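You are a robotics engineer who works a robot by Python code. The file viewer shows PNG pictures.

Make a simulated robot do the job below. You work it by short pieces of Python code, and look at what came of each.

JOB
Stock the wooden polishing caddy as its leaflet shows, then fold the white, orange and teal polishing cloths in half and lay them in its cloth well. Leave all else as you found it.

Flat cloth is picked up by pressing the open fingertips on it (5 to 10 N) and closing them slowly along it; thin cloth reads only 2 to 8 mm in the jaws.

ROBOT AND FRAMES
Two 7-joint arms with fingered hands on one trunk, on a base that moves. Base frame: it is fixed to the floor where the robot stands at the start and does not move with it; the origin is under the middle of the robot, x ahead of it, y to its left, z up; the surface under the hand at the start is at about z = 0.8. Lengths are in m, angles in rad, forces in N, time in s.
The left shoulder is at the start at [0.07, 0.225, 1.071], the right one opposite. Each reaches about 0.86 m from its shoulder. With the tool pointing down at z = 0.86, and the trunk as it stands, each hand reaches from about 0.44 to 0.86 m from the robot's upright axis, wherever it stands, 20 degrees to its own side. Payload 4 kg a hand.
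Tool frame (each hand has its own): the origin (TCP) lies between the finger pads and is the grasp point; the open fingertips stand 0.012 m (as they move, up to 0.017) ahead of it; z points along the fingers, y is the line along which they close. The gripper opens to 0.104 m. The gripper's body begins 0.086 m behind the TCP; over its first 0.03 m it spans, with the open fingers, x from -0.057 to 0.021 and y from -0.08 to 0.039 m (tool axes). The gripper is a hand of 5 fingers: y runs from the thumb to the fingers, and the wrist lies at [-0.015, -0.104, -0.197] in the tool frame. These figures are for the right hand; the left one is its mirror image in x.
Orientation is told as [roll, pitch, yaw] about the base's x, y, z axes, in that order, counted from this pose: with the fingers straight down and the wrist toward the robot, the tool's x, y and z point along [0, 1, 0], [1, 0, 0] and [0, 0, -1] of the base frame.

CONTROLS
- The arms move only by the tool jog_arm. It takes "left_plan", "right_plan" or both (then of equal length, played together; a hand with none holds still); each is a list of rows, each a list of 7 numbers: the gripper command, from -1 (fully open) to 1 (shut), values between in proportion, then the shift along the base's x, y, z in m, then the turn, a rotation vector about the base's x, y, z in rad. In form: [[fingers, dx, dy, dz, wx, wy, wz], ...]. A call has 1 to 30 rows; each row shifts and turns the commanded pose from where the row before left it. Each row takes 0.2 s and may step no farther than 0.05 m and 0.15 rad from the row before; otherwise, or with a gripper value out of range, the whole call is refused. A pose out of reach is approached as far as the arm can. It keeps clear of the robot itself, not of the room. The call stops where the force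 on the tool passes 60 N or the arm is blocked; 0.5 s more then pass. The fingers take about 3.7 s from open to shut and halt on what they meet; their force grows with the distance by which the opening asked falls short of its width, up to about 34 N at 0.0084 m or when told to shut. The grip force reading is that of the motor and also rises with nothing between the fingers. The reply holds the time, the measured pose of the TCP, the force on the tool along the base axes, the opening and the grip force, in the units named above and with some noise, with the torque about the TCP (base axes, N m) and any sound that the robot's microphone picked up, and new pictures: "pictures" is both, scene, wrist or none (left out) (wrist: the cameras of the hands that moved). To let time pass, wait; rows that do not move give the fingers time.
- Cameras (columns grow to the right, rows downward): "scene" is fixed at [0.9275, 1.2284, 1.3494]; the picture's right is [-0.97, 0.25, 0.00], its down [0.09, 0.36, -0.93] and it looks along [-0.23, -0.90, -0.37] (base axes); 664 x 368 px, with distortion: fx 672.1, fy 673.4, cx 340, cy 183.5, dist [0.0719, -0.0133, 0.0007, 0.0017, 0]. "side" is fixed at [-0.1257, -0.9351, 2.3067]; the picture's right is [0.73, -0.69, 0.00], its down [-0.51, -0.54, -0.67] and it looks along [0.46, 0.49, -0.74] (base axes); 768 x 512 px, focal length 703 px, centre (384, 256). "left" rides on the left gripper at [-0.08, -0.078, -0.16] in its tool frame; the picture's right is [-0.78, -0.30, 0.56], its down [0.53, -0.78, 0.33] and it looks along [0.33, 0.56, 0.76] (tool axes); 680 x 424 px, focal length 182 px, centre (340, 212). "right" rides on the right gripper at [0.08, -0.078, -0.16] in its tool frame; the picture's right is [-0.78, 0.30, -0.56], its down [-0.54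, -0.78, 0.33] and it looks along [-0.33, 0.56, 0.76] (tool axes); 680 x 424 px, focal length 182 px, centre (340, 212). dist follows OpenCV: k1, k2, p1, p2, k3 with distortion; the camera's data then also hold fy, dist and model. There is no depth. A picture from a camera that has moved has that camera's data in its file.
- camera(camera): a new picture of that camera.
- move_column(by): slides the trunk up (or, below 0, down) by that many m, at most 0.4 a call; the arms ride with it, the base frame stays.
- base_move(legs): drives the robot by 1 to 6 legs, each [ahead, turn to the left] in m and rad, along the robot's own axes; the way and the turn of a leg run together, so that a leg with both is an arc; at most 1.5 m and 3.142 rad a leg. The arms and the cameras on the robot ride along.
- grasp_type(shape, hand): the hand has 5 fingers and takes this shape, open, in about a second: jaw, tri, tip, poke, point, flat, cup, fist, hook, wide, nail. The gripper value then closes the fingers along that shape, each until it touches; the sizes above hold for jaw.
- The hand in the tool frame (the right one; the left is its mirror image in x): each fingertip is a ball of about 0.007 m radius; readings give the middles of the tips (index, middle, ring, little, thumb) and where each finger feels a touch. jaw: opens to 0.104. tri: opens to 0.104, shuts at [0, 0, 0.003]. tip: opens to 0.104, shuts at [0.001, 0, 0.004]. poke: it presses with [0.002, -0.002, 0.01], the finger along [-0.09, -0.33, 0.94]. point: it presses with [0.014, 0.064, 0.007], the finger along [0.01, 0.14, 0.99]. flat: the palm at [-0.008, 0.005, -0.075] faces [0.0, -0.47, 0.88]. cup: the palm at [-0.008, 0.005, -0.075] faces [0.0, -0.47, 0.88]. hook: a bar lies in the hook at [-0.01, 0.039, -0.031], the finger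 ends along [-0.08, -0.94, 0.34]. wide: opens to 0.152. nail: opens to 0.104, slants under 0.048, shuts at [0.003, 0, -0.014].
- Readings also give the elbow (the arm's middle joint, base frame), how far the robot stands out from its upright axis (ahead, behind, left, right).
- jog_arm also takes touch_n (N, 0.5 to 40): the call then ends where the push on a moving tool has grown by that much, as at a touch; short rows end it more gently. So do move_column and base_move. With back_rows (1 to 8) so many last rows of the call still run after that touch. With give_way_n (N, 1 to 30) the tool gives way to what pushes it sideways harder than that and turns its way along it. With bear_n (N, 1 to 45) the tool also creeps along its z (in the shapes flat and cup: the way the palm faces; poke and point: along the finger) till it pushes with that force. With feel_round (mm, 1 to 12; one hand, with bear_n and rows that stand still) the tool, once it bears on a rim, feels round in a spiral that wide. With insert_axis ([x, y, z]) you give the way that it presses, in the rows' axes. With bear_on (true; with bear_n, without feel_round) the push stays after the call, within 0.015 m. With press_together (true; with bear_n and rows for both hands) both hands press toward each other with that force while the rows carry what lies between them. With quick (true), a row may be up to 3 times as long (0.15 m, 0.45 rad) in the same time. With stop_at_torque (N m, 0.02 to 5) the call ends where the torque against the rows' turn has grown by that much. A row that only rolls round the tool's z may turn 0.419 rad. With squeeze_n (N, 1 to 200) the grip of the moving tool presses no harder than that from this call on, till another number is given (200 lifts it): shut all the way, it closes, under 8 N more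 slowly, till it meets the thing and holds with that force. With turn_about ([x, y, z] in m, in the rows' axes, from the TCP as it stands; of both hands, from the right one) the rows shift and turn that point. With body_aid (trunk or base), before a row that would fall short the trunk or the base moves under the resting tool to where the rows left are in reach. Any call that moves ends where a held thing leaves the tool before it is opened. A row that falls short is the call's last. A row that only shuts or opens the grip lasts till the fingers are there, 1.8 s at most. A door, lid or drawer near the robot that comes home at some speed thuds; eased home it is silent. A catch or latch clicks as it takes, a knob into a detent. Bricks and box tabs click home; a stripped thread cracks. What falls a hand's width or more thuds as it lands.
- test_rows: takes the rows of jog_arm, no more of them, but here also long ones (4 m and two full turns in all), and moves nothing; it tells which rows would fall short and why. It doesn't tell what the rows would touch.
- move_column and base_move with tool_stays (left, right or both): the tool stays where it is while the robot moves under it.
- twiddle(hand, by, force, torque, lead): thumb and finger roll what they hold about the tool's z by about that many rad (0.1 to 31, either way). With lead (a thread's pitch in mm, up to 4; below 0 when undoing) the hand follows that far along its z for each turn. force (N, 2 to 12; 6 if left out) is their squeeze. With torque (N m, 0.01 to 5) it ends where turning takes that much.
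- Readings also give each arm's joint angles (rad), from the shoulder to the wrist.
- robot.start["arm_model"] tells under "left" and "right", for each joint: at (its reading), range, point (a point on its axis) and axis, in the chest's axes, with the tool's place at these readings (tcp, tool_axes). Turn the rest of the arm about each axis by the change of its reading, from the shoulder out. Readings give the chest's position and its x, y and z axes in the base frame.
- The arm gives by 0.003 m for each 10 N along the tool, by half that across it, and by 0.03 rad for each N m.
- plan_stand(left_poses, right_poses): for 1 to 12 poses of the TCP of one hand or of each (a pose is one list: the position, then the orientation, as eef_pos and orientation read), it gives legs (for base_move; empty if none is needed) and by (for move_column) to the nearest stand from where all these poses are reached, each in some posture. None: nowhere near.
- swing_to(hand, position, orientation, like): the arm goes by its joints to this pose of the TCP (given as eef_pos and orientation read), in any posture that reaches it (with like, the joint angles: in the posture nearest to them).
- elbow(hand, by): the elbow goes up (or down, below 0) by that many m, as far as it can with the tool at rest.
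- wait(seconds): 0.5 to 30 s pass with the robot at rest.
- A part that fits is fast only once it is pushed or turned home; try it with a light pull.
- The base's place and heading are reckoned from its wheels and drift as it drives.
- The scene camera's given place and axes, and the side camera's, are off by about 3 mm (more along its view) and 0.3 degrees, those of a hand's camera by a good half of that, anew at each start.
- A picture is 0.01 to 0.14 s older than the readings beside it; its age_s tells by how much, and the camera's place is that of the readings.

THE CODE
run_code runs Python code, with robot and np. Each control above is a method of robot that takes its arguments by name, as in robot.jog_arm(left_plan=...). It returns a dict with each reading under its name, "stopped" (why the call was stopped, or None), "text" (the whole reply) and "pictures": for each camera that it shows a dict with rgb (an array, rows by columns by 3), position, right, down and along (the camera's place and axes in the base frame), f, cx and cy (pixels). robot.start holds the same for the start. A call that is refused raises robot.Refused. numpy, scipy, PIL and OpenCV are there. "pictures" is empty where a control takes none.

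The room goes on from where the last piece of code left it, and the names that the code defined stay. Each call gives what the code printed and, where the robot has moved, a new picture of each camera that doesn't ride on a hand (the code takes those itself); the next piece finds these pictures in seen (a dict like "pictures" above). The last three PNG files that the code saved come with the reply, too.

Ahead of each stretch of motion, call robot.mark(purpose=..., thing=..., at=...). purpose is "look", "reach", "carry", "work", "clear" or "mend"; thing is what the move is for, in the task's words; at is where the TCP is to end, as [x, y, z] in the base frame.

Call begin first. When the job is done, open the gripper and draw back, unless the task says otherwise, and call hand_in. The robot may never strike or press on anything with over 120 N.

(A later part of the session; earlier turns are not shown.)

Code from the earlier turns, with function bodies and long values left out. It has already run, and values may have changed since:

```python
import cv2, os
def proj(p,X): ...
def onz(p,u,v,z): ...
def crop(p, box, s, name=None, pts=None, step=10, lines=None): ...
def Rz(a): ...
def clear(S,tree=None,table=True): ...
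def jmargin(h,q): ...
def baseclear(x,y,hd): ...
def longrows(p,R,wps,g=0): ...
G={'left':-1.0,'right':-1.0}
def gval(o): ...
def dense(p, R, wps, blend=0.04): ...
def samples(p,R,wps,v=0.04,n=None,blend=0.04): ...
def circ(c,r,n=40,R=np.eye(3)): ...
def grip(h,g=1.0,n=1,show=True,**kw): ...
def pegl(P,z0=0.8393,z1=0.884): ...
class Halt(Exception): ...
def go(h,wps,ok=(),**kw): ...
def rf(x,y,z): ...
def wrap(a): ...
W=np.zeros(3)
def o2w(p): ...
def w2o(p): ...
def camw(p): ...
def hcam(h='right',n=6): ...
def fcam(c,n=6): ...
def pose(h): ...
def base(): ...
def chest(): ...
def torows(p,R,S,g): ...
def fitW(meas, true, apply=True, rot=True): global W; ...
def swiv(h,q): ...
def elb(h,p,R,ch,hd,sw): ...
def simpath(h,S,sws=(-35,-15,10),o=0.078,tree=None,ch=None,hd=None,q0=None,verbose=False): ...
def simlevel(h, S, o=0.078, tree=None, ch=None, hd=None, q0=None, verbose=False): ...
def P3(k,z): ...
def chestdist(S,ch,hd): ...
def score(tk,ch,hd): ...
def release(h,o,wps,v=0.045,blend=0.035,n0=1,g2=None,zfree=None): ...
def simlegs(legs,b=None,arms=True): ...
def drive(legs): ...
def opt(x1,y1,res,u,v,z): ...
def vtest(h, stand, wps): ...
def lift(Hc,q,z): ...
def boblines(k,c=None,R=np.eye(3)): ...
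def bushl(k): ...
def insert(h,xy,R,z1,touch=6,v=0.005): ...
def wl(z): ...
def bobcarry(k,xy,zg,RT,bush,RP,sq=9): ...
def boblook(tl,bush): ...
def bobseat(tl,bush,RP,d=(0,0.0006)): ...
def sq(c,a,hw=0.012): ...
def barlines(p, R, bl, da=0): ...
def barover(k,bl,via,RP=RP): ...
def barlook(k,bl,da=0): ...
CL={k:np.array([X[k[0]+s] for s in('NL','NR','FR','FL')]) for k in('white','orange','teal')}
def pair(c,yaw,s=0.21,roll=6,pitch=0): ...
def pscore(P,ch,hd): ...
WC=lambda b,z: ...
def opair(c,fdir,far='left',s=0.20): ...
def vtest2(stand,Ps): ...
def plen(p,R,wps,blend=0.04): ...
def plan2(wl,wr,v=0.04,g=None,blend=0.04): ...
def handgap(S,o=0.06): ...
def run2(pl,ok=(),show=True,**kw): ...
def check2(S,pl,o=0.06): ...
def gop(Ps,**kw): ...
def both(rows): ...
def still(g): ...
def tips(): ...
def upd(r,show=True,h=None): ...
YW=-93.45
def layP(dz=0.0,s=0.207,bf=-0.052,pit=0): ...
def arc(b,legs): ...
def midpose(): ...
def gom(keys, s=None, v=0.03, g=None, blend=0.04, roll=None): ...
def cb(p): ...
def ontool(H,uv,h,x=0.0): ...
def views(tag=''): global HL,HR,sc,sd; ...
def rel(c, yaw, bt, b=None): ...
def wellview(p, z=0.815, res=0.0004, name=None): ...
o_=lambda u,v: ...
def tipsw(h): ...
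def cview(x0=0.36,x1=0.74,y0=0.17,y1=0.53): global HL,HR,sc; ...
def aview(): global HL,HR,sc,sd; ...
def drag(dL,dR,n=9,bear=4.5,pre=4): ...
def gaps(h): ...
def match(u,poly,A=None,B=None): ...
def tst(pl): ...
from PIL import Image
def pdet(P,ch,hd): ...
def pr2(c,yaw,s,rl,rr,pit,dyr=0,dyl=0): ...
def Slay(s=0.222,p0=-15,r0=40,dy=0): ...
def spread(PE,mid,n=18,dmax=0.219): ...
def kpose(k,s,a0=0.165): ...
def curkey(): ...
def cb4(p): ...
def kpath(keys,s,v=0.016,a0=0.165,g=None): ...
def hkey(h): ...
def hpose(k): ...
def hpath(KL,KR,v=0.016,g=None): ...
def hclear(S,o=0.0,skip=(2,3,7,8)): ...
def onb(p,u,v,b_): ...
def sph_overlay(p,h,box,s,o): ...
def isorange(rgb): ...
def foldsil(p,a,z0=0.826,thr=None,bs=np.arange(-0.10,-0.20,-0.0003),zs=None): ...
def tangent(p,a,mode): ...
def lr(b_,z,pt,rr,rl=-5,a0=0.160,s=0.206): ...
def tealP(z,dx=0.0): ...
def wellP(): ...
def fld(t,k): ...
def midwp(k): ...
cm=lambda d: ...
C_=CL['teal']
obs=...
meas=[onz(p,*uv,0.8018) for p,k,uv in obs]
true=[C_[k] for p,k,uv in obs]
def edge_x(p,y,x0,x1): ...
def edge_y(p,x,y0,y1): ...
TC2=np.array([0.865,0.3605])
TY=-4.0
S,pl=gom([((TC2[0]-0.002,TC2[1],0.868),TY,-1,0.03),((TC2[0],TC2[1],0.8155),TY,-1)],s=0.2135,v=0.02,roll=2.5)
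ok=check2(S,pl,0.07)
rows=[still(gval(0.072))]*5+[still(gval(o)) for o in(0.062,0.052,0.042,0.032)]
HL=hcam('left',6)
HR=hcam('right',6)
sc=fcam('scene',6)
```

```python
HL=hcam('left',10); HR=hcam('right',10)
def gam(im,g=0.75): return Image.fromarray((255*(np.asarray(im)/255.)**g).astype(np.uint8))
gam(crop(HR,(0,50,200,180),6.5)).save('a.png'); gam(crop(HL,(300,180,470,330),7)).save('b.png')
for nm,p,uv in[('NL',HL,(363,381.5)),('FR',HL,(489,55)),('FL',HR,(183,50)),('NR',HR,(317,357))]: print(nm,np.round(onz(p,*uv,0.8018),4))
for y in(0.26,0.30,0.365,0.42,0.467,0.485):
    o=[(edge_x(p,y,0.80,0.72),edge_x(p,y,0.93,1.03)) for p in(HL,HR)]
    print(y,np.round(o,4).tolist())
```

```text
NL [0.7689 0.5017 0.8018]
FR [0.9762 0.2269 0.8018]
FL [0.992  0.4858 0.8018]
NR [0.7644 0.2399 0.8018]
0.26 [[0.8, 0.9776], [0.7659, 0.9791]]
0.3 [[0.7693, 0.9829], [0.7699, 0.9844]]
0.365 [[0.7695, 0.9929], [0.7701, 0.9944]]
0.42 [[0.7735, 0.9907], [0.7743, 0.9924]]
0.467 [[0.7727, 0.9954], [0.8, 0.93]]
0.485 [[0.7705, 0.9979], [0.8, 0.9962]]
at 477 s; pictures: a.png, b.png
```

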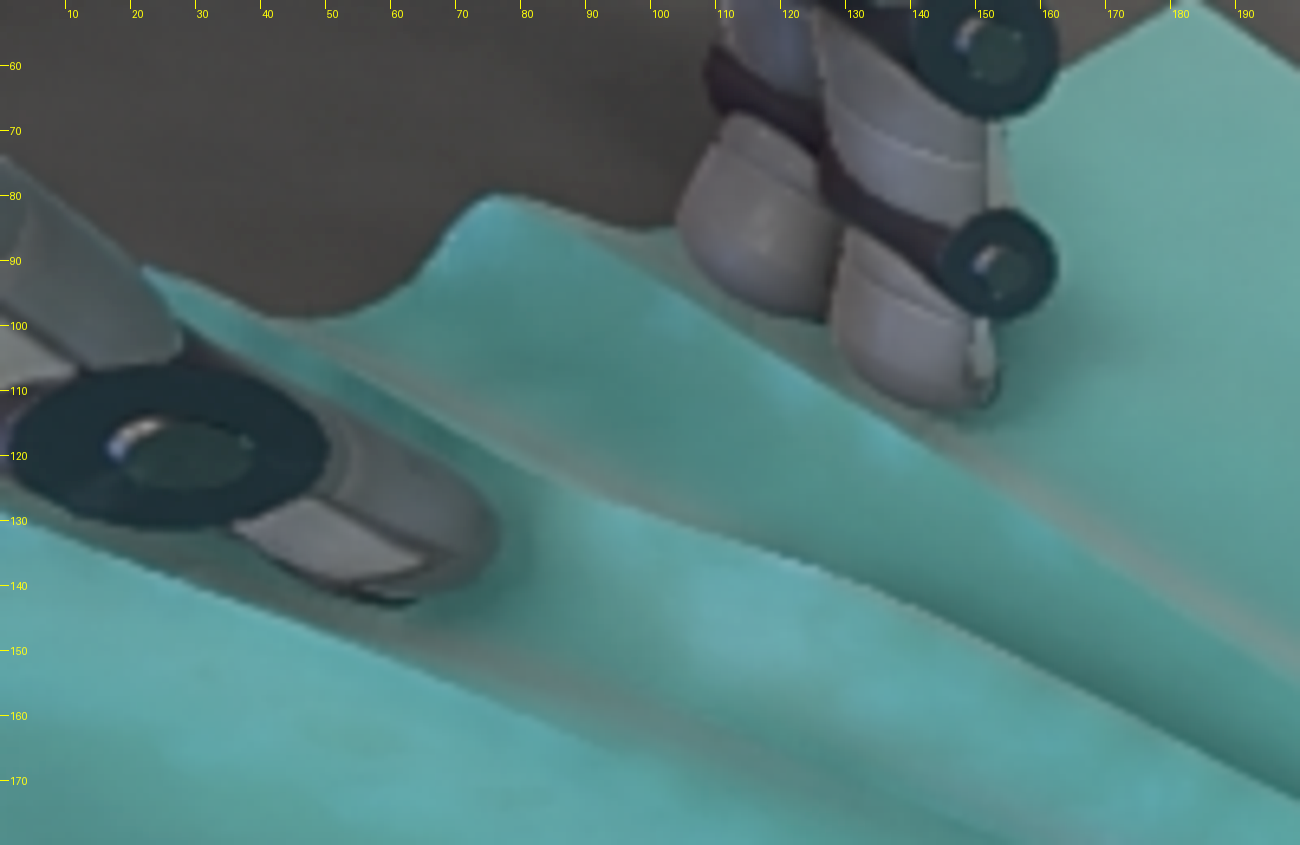

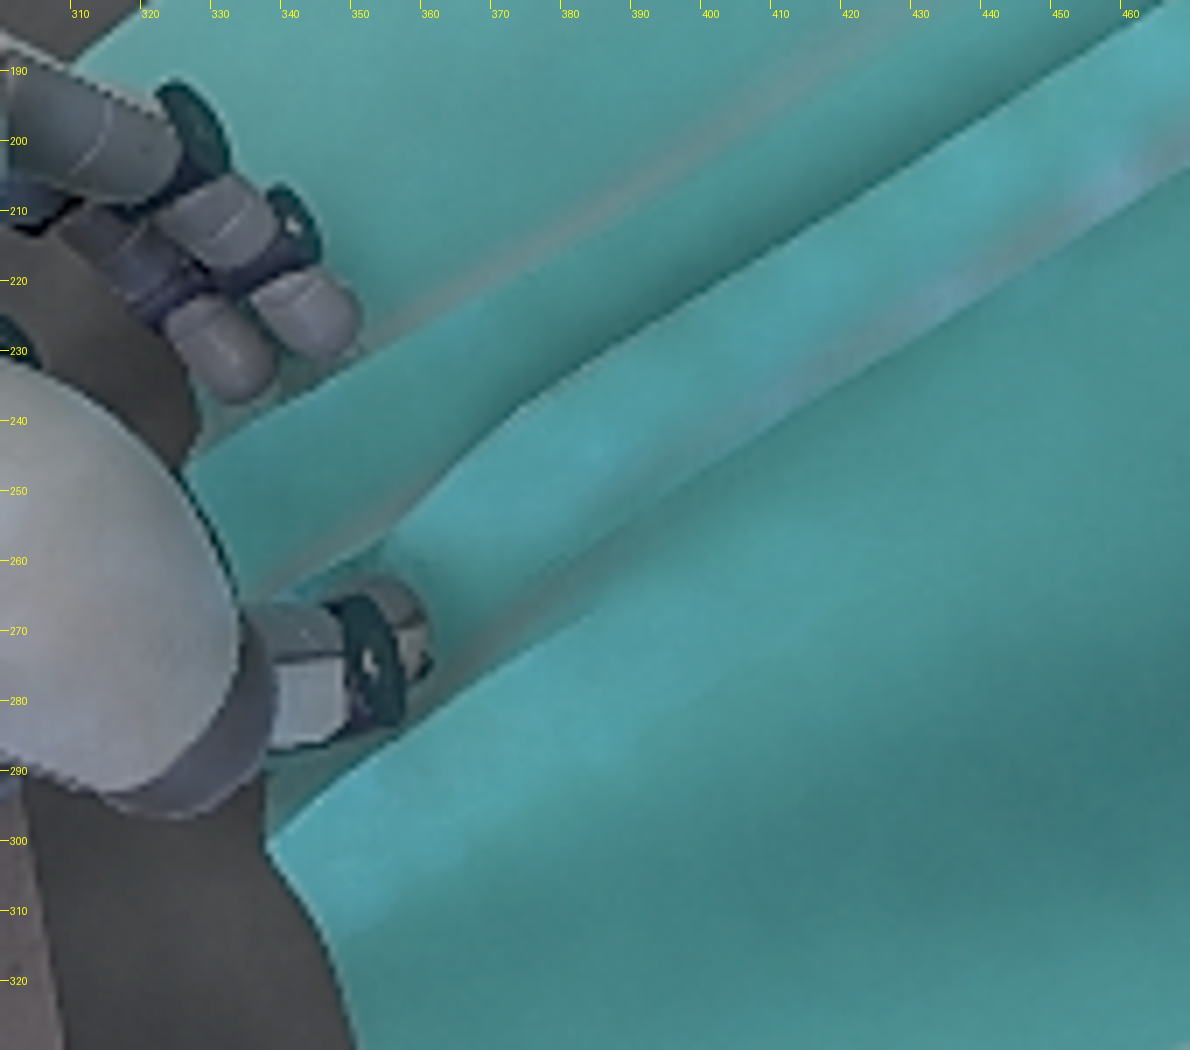

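```python
ax=Rz(-W[2])@Rz(np.radians(TY))@np.array([0,1,0.]); rv=ax*np.radians(3)
tip_=lambda g_: [g_,0,0,0.0008]+[float(a) for a in rv]
gl=G['left']; gr=gval(0.036)
pl={'left_plan':[still(gl)]*2+[tip_(gl)]*2+[still(gl)]*2,'right_plan':[still(gval(0.026)),still(gr)]+[tip_(gr)]*2+[still(gr)]*2}
r=run2(pl,bear_n=6)
for h in('left','right'): print(np.round(tipsw(h),4),gaps(h))
HL=hcam('left',6); HR=hcam('right',6)
Image.fromarray(np.vstack([HL['rgb'],HR['rgb']])).resize((1020,1272),Image.BICUBIC).save('c.png')
for y in(0.26,0.30,0.365,0.42,0.467,0.485):
    o=[(edge_x(p,y,0.79,0.72),edge_x(p,y,0.95,1.03)) for p in(HL,HR)]
    print(y,np.round(o,4).tolist())
```

```text
left pos [0.8717 0.4667 0.8119] ori [-2.8  4.6 -3.9] F [-2.9, 0.9, 7.2] open 0.0276 grip 0.1
right pos [0.8567 0.2538 0.8124] ori [ 2.7  4.8 -3.9] F [-2.6, -0.1, 5.6] open 0.0232 grip 0.1
t 479.5 stopped: None []
[[0.8883 0.4576 0.8086]
 [0.89   0.4739 0.8074]
 [0.8494 0.4682 0.8099]] (array([0.0403, 0.0411]), 0.1, 0.0276)
[[0.8747 0.2604 0.8083]
 [0.8725 0.2439 0.8087]
 [0.8394 0.2551 0.8121]] (array([0.036 , 0.0351]), 0.1, 0.0232)
0.26 [[0.79, 0.9805], [0.7621, 0.9811]]
0.3 [[0.7675, 0.9833], [0.7681, 0.9839]]
0.365 [[0.7702, 0.9909], [0.7707, 0.9919]]
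0.42 [[0.776, 0.9867], [0.7765, 0.9877]]
0.467 [[0.7772, 0.9875], [0.79, 0.9857]]
0.485 [[0.7754, 0.9885], [0.79, 0.9873]]
at 480 s; pictures: scene, side, c.png
```

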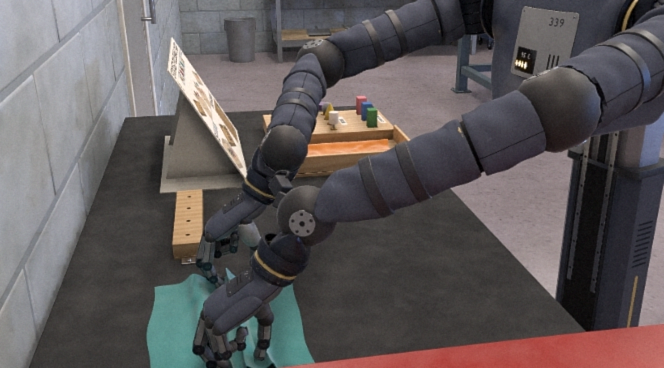

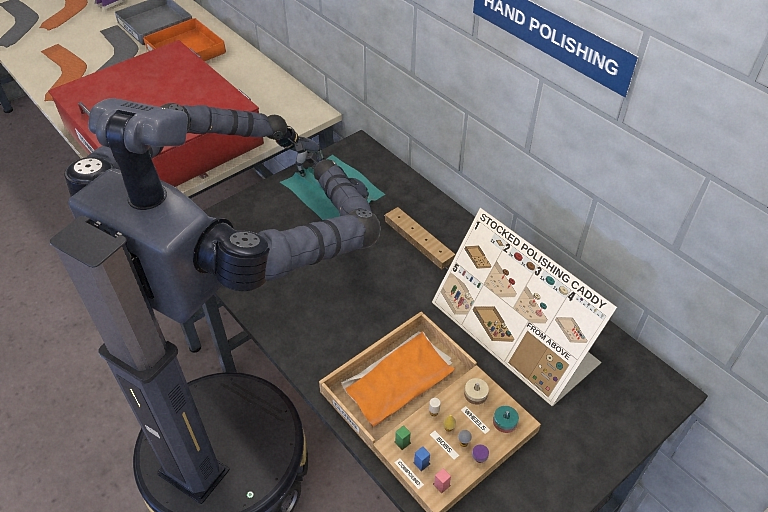

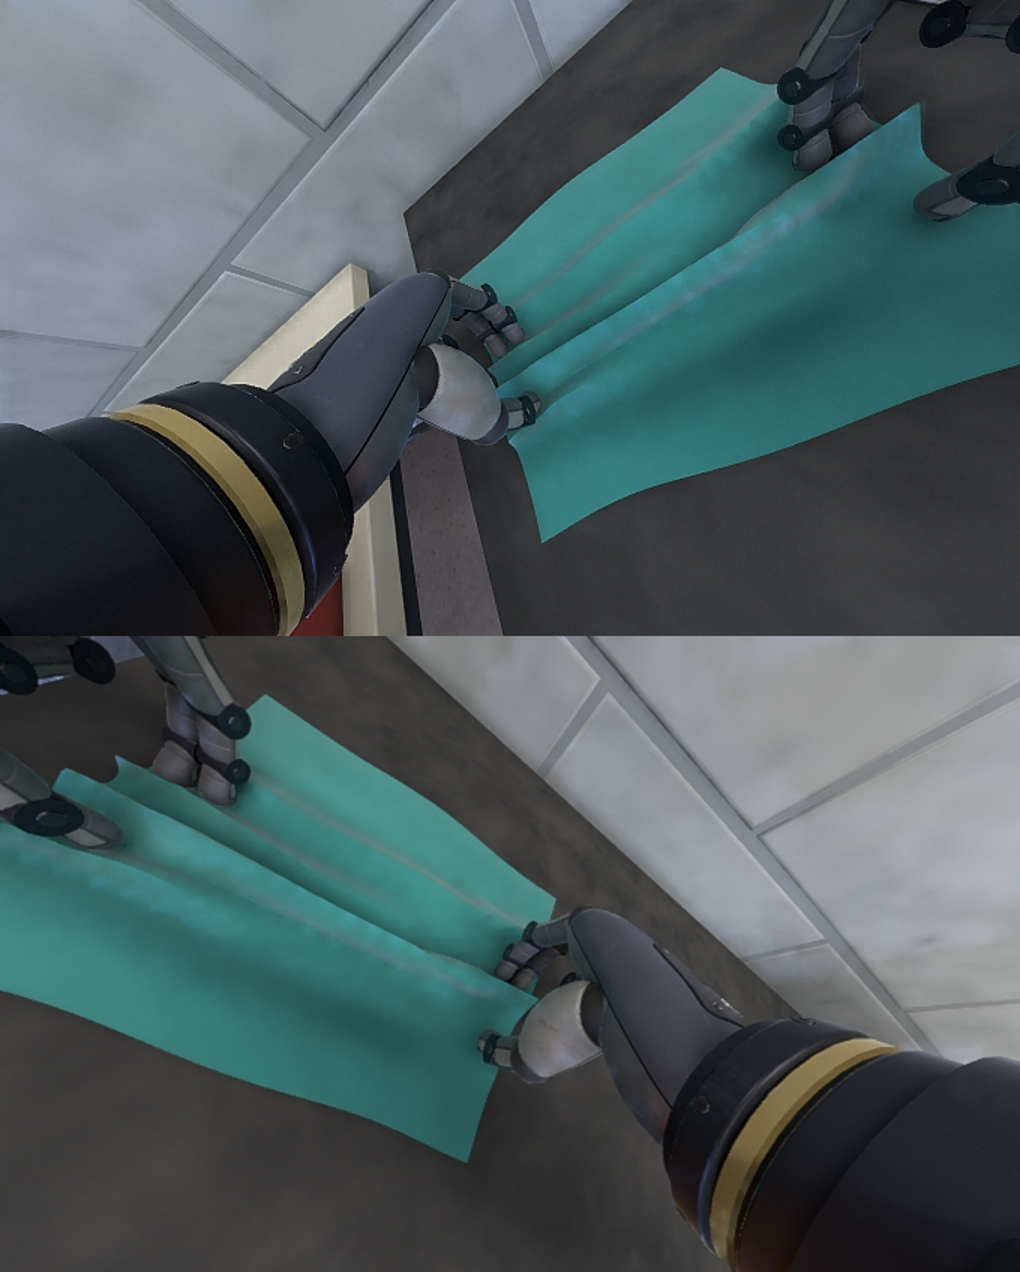

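```python
import inspect
print(G, pose('left'), pose('right'))
```

```text
{'left': 0.3846153846153846, 'right': 0.3076923076923077} (array([0.87165452, 0.46665118, 0.8119    ]), array([[ 0.06319262,  0.99454989, -0.0829289 ],
       [ 0.99680637, -0.06696381, -0.04350763],
       [-0.04882374, -0.07991469, -0.99560529]])) (array([0.85671723, 0.25381752, 0.8124    ]), array([[ 0.07203382,  0.99415556, -0.08041049],
       [ 0.99630281, -0.06793599,  0.05258715],
       [ 0.04681704, -0.08390125, -0.99537367]]))
at 480 s; pictures: none, as the robot has not moved
```

```python
c0,_,_=midpose()
robot.mark(purpose="reach",thing="teal polishing cloth",at=[float(v) for v in w2o(c0)])
r=run2(both([still(gval(0.02)),still(gval(0.01))]+[still(1.0)]*2), bear_n=7, squeeze_n=20)
for h in('left','right'): print(h,gaps(h),np.round(pose(h)[0],4))
views()
```

```text
left pos [0.873  0.4663 0.8127] ori [-2.7  4.8 -4.1] F [-2.1, -0.5, 7.4] open 0.0 grip 20.0
right pos [0.8585 0.2547 0.8124] ori [ 2.8  4.8 -3.9] F [3.2, 0.8, 6.0] open 0.0002 grip 19.4
t 492.8 stopped: None []
left (array([0.0148, 0.0165]), 20.0, 0.0) [0.873  0.4663 0.8127]
right (array([0.0165, 0.0175]), 19.4, 0.0002) [0.8585 0.2547 0.8124]
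at 493 s; pictures: scene, side, c.png, a.png, b.png
```

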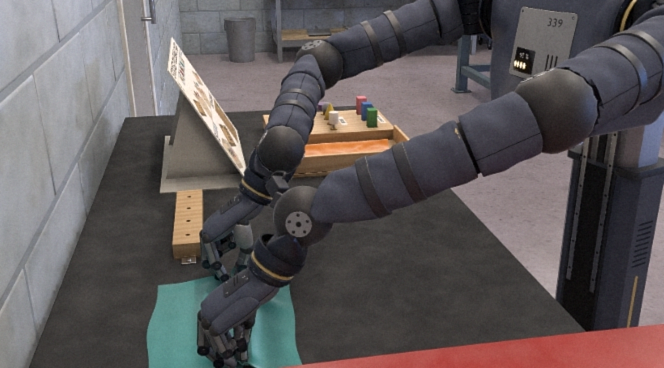

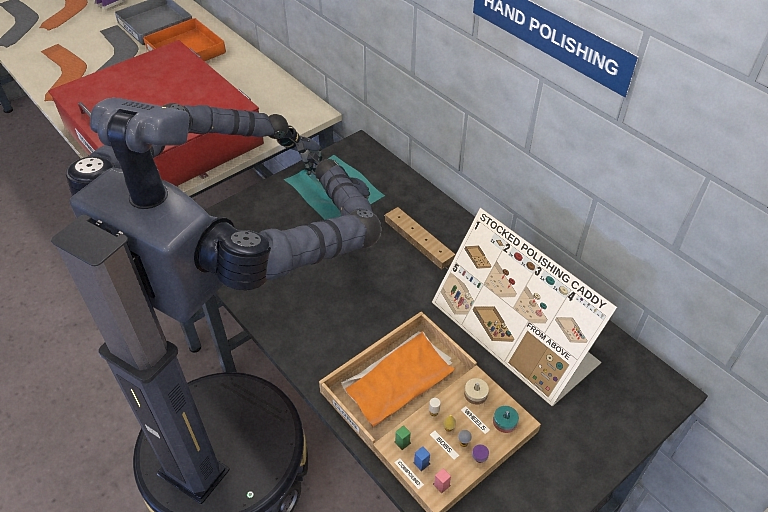

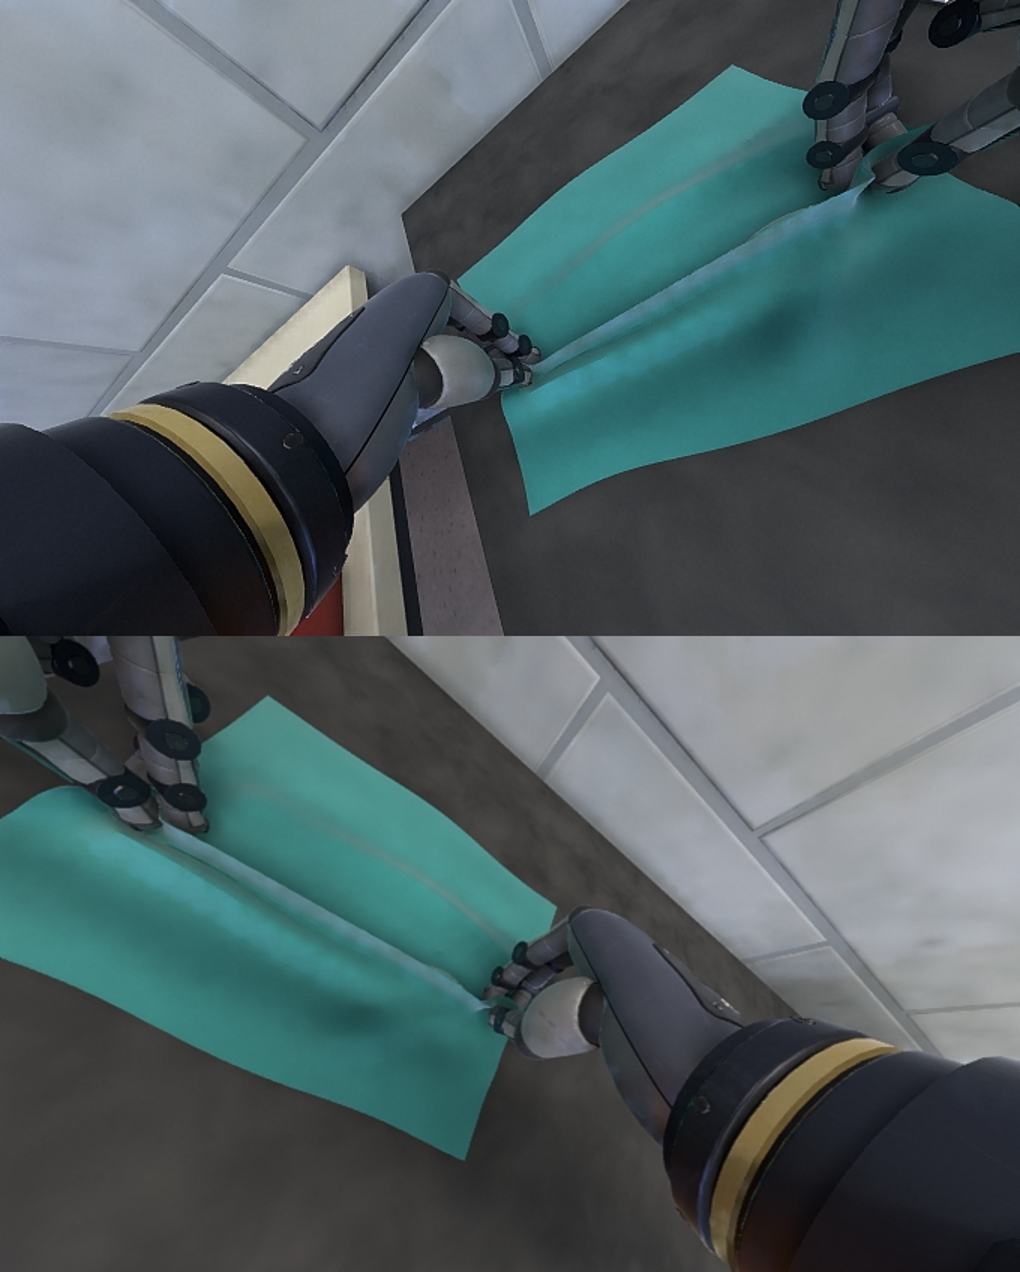

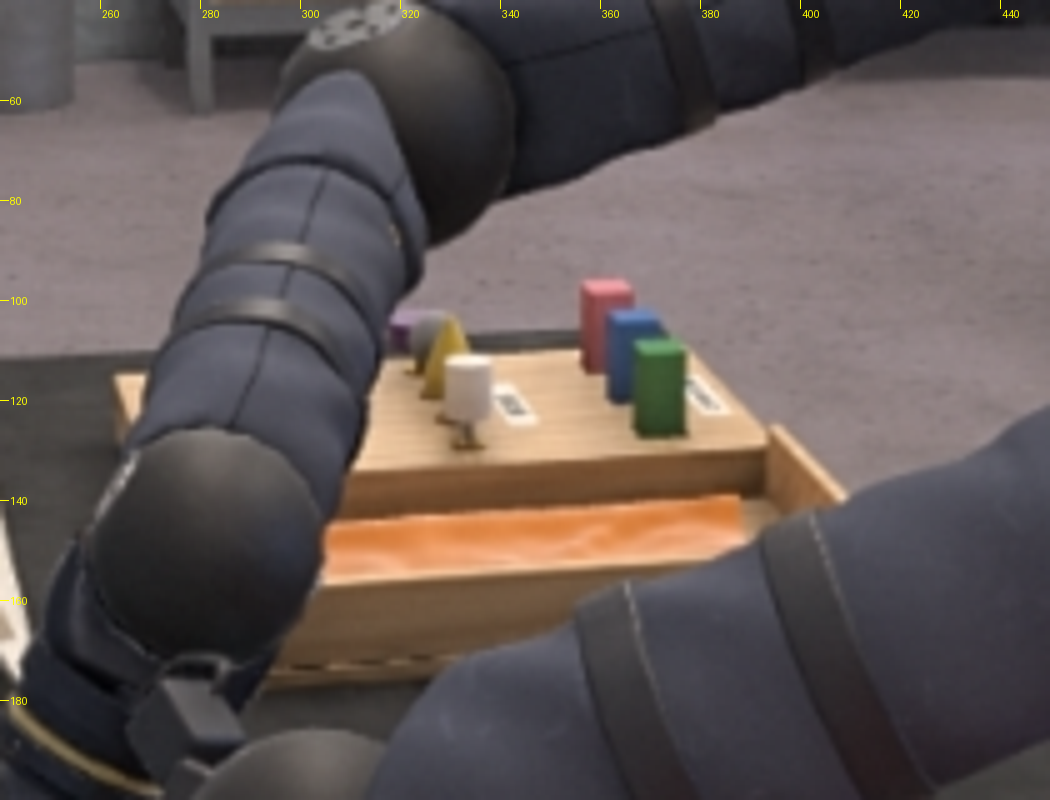

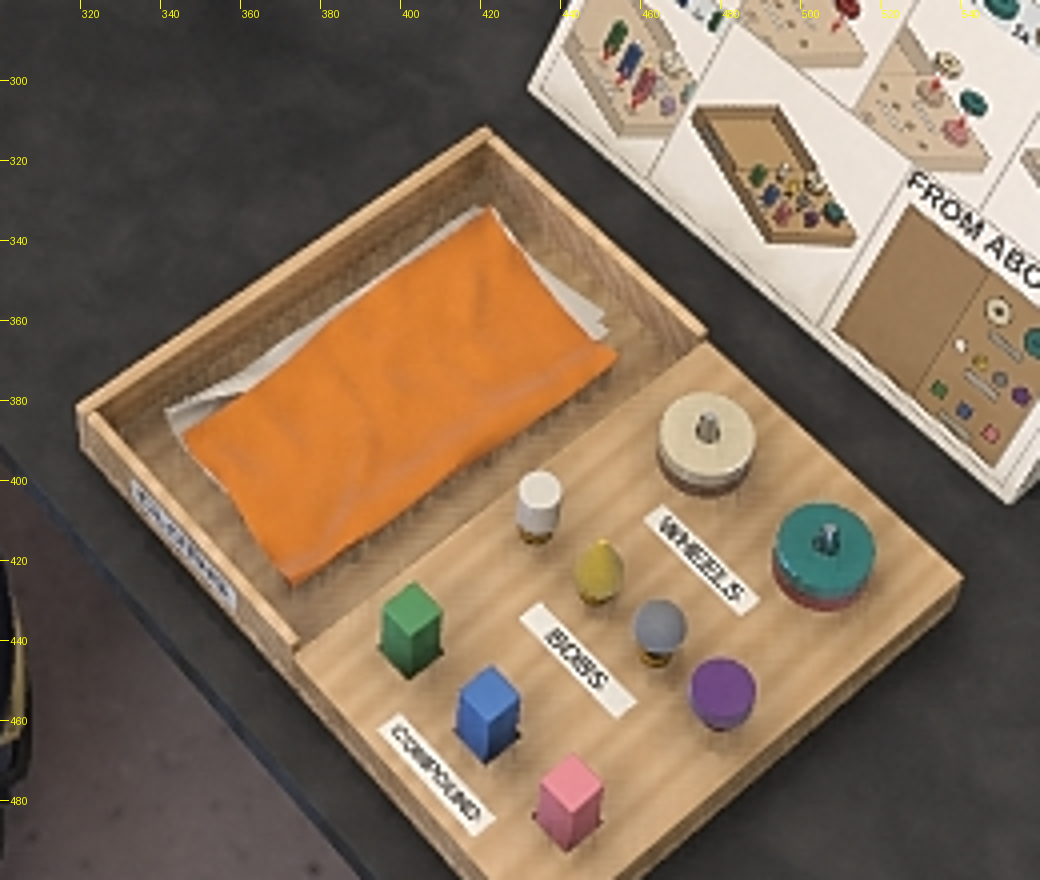

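```python
b=base(); print(b, np.degrees(b[2]))
for hd in(-70,-72,-75,-78):
    bt=np.array([b[0],b[1],np.radians(hd)])
    print(hd, rel(WC(-0.19,0.98),YW,bt))
c0,Rc,s0=midpose(); print(c0,s0)
```

```text
[0.21074481 0.18583429 0.2587707 ] 14.826469210414245
-70 (array([0.79533475, 0.45431023, 0.98      ]), np.float64(-8.623530789585757))
-72 (array([0.78560896, 0.47454857, 0.98      ]), np.float64(-6.623530789585757))
-75 (array([0.76971099, 0.50423897, 0.98      ]), np.float64(-3.6235307895857574))
-78 (array([0.75228093, 0.53305663, 0.98      ]), np.float64(-0.6235307895857716))
[0.86576948 0.36048372 0.81255   ] 0.21207597695165759
at 493 s; pictures: none, as the robot has not moved
```

```python
S,pl=gom([((0.865,0.3605,0.835),-4,3,0.01),((0.858,0.362,0.90),-4,-1),((0.85,0.365,0.975),-4,-5)],s=0.212,v=0.015,g=1.0,roll=3)
ok=check2(S,pl,0.0)
print(np.round(np.array(pl['left_plan'])[:,1:4],4))
```

```text
13 rows ['every row is in reach'] gap 0.021
sw -20 hand 0.033 (sph 12,row 0) arm 0.119 (sph 21,row 6) jm 0.68 (j2,row 0) err 0.0000 D 0.53..0.60
sw -20 hand 0.033 (sph 12,row 0) arm 0.183 (sph 27,row 0) jm 0.39 (j6,row 12) err 0.0000 D 0.47..0.53
[[-0.0002  0.      0.005 ]
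 [-0.0004  0.0001  0.0115]
 [-0.0011  0.0003  0.0144]
 [-0.0015  0.0005  0.0144]
 [-0.0015  0.0005  0.0144]
 [-0.0015  0.0005  0.0144]
 [-0.0015  0.0006  0.0144]
 [-0.0015  0.0006  0.0144]
 [-0.0015  0.0007  0.0144]
 [-0.0015  0.0007  0.0144]
 [-0.0015  0.0007  0.0144]
 [-0.0012  0.0006  0.0115]
 [-0.0005  0.0003  0.005 ]]
at 493 s; pictures: scene, side
```

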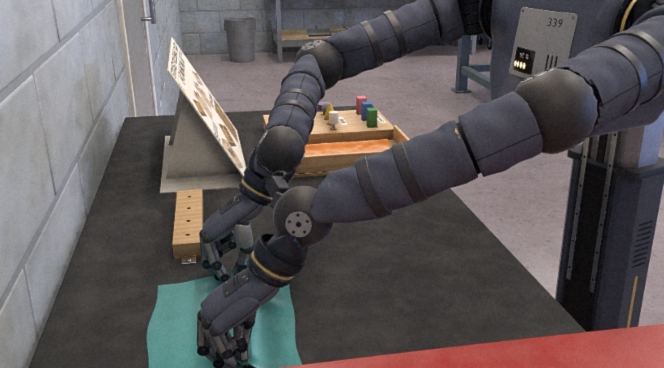

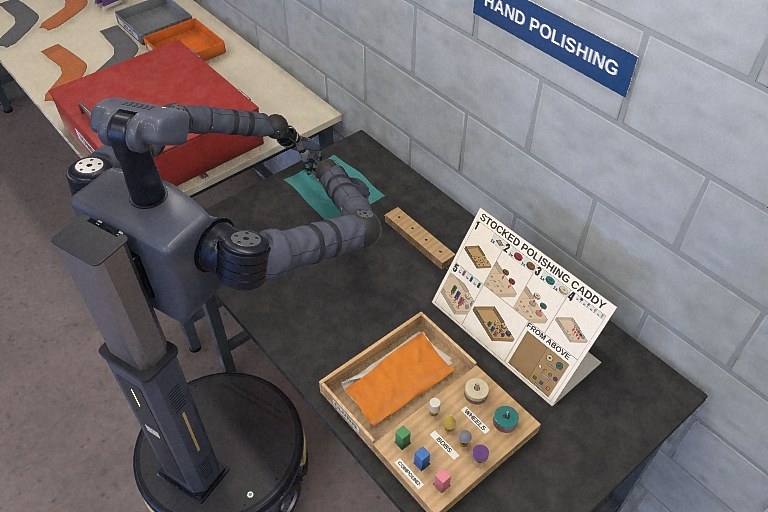

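```python
robot.mark(purpose="work",thing="teal polishing cloth (fold in half)",at=[float(v) for v in w2o(np.array([0.85,0.365,0.975]))])
r=run2(pl)
for h in('left','right'): print(h,gaps(h),np.round(pose(h)[0],4))
HL=hcam('left'); HR=hcam('right'); sc=fcam('scene'); sd=fcam('side')
Image.fromarray(np.vstack([HL['rgb'],HR['rgb']])).resize((1020,1272),Image.BICUBIC).save('c.png')
crop(sc,(150,150,350,368),4,'a.png',step=20); crop(sd,(260,100,420,240),6,'b.png',step=20)
```

```text
left pos [0.8573 0.471  0.9724] ori [-2.9 -4.8 -4. ] F [-1.3, -0.6, 0.6] open 0.0 grip 19.7
right pos [0.8423 0.2593 0.97  ] ori [ 2.9 -4.6 -4.3] F [0.0, 0.3, 0.1] open 0.0 grip 20.2
t 495.9 stopped: None []
left (array([0.0153, 0.0148]), 19.7, 0.0) [0.8573 0.471  0.9724]
right (array([0.0165, 0.0175]), 20.2, 0.0) [0.8423 0.2593 0.97  ]
at 497 s; pictures: scene, side, c.png, a.png, b.png
```

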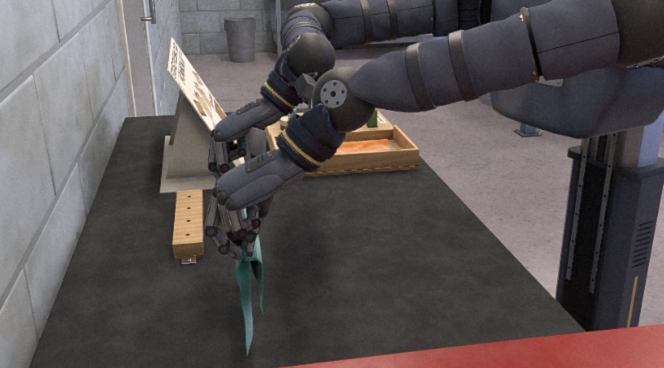

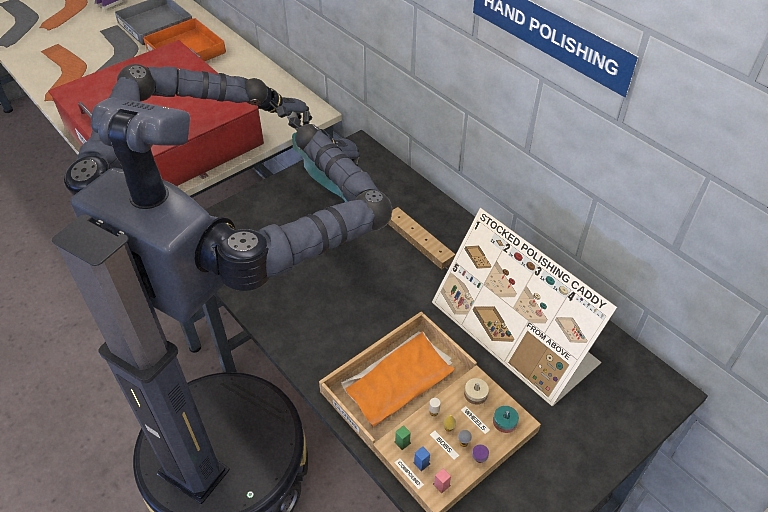

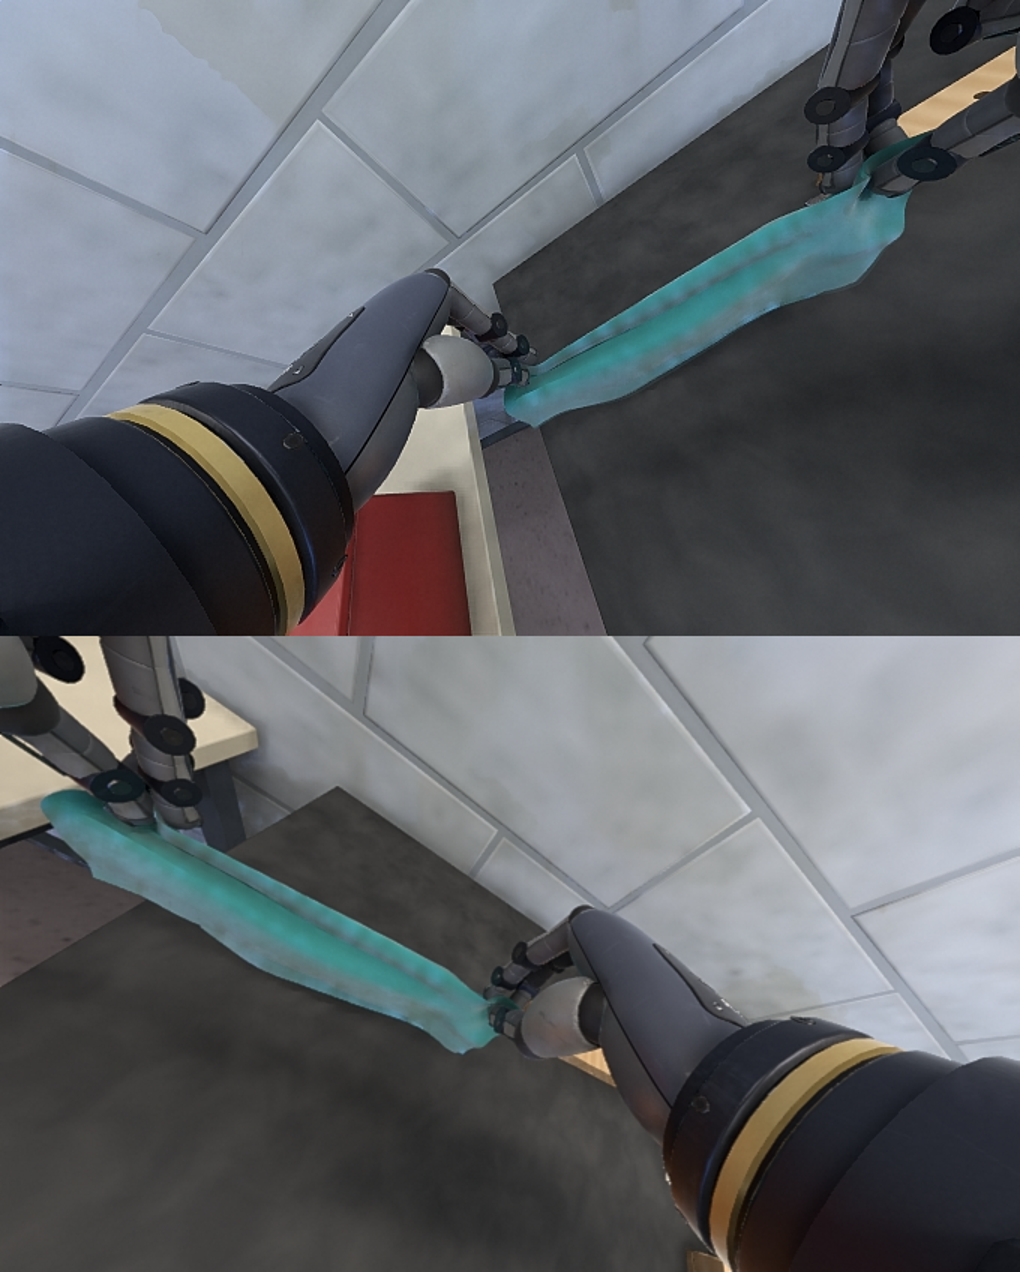

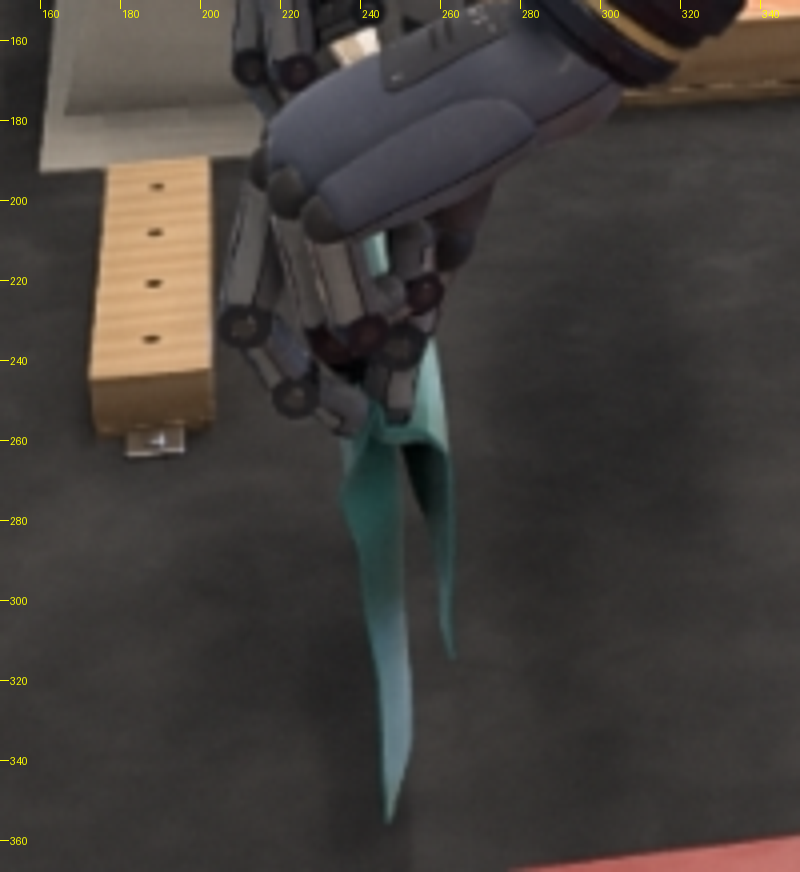

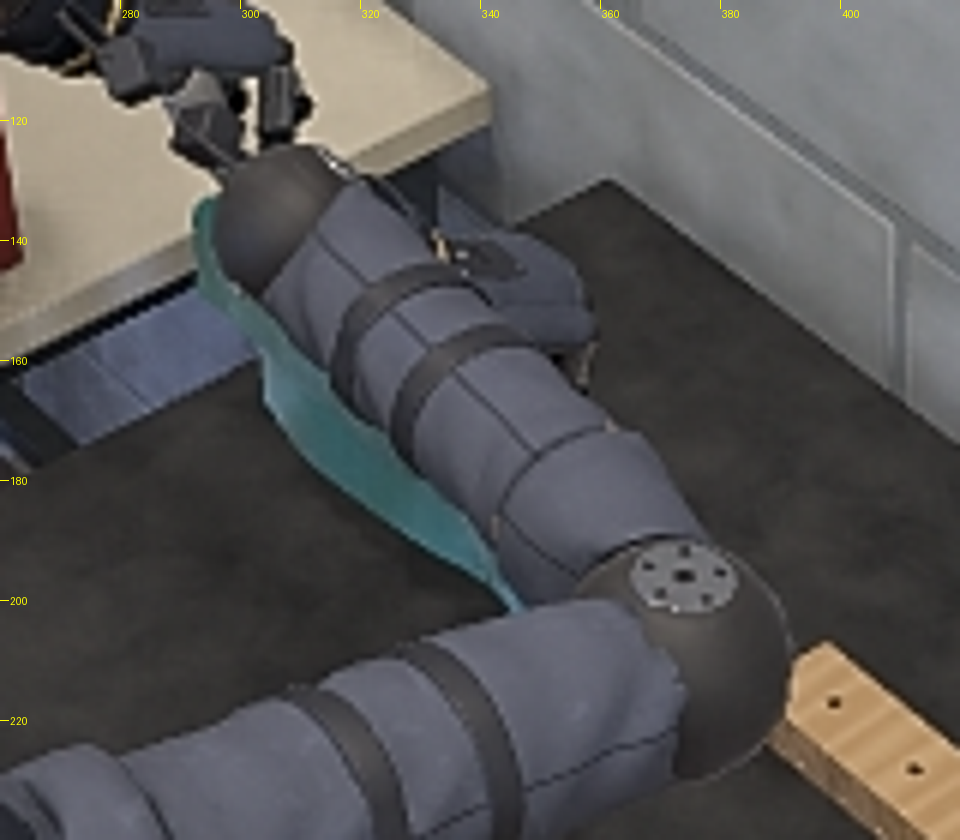

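```python
for p in[(0.858,0.495,0.85),(0.84,0.235,0.85),(0.858,0.495,0.87),(0.84,0.235,0.87),(0.858,0.495,0.96),(0.84,0.235,0.96)]:
    print(p,np.round(proj(sc,np.array(p)),1),np.round(proj(sd,np.array(p)),1),np.round(proj(HL,np.array(p)),1),np.round(proj(HR,np.array(p)),1))
crop(sc,(215,220,285,368),8,'a.png',step=10)
crop(HL,(320,70,640,300),4,'b.png',step=20)
crop(HR,(10,80,350,300),4,'c.png',step=20)
```

```text
(0.858, 0.495, 0.85) [[250.6 342.7]] [[300.7 159.8]] [[372.6 275.1]] [[115.  183.5]]
(0.84, 0.235, 0.85) [[241.1 250.1]] [[350.8 203.9]] [[566.1 182.1]] [[308.6 275.7]]
(0.858, 0.495, 0.87) [[249.9 329.1]] [[300.1 154.9]] [[367.2 272.9]] [[108.2 173.5]]
(0.84, 0.235, 0.87) [[240.4 239. ]] [[350.5 199.1]] [[573. 172.]] [[314.1 273.5]]
(0.858, 0.495, 0.96) [[246.2 265.2]] [[297.5 132.1]] [[333.3 258.8]] [[ 58.4 100.7]]
(0.84, 0.235, 0.96) [[237.2 187.1]] [[349.4 176.2]] [[623.1  98.5]] [[348.4 259.7]]
at 497 s; pictures: a.png, b.png, c.png
```

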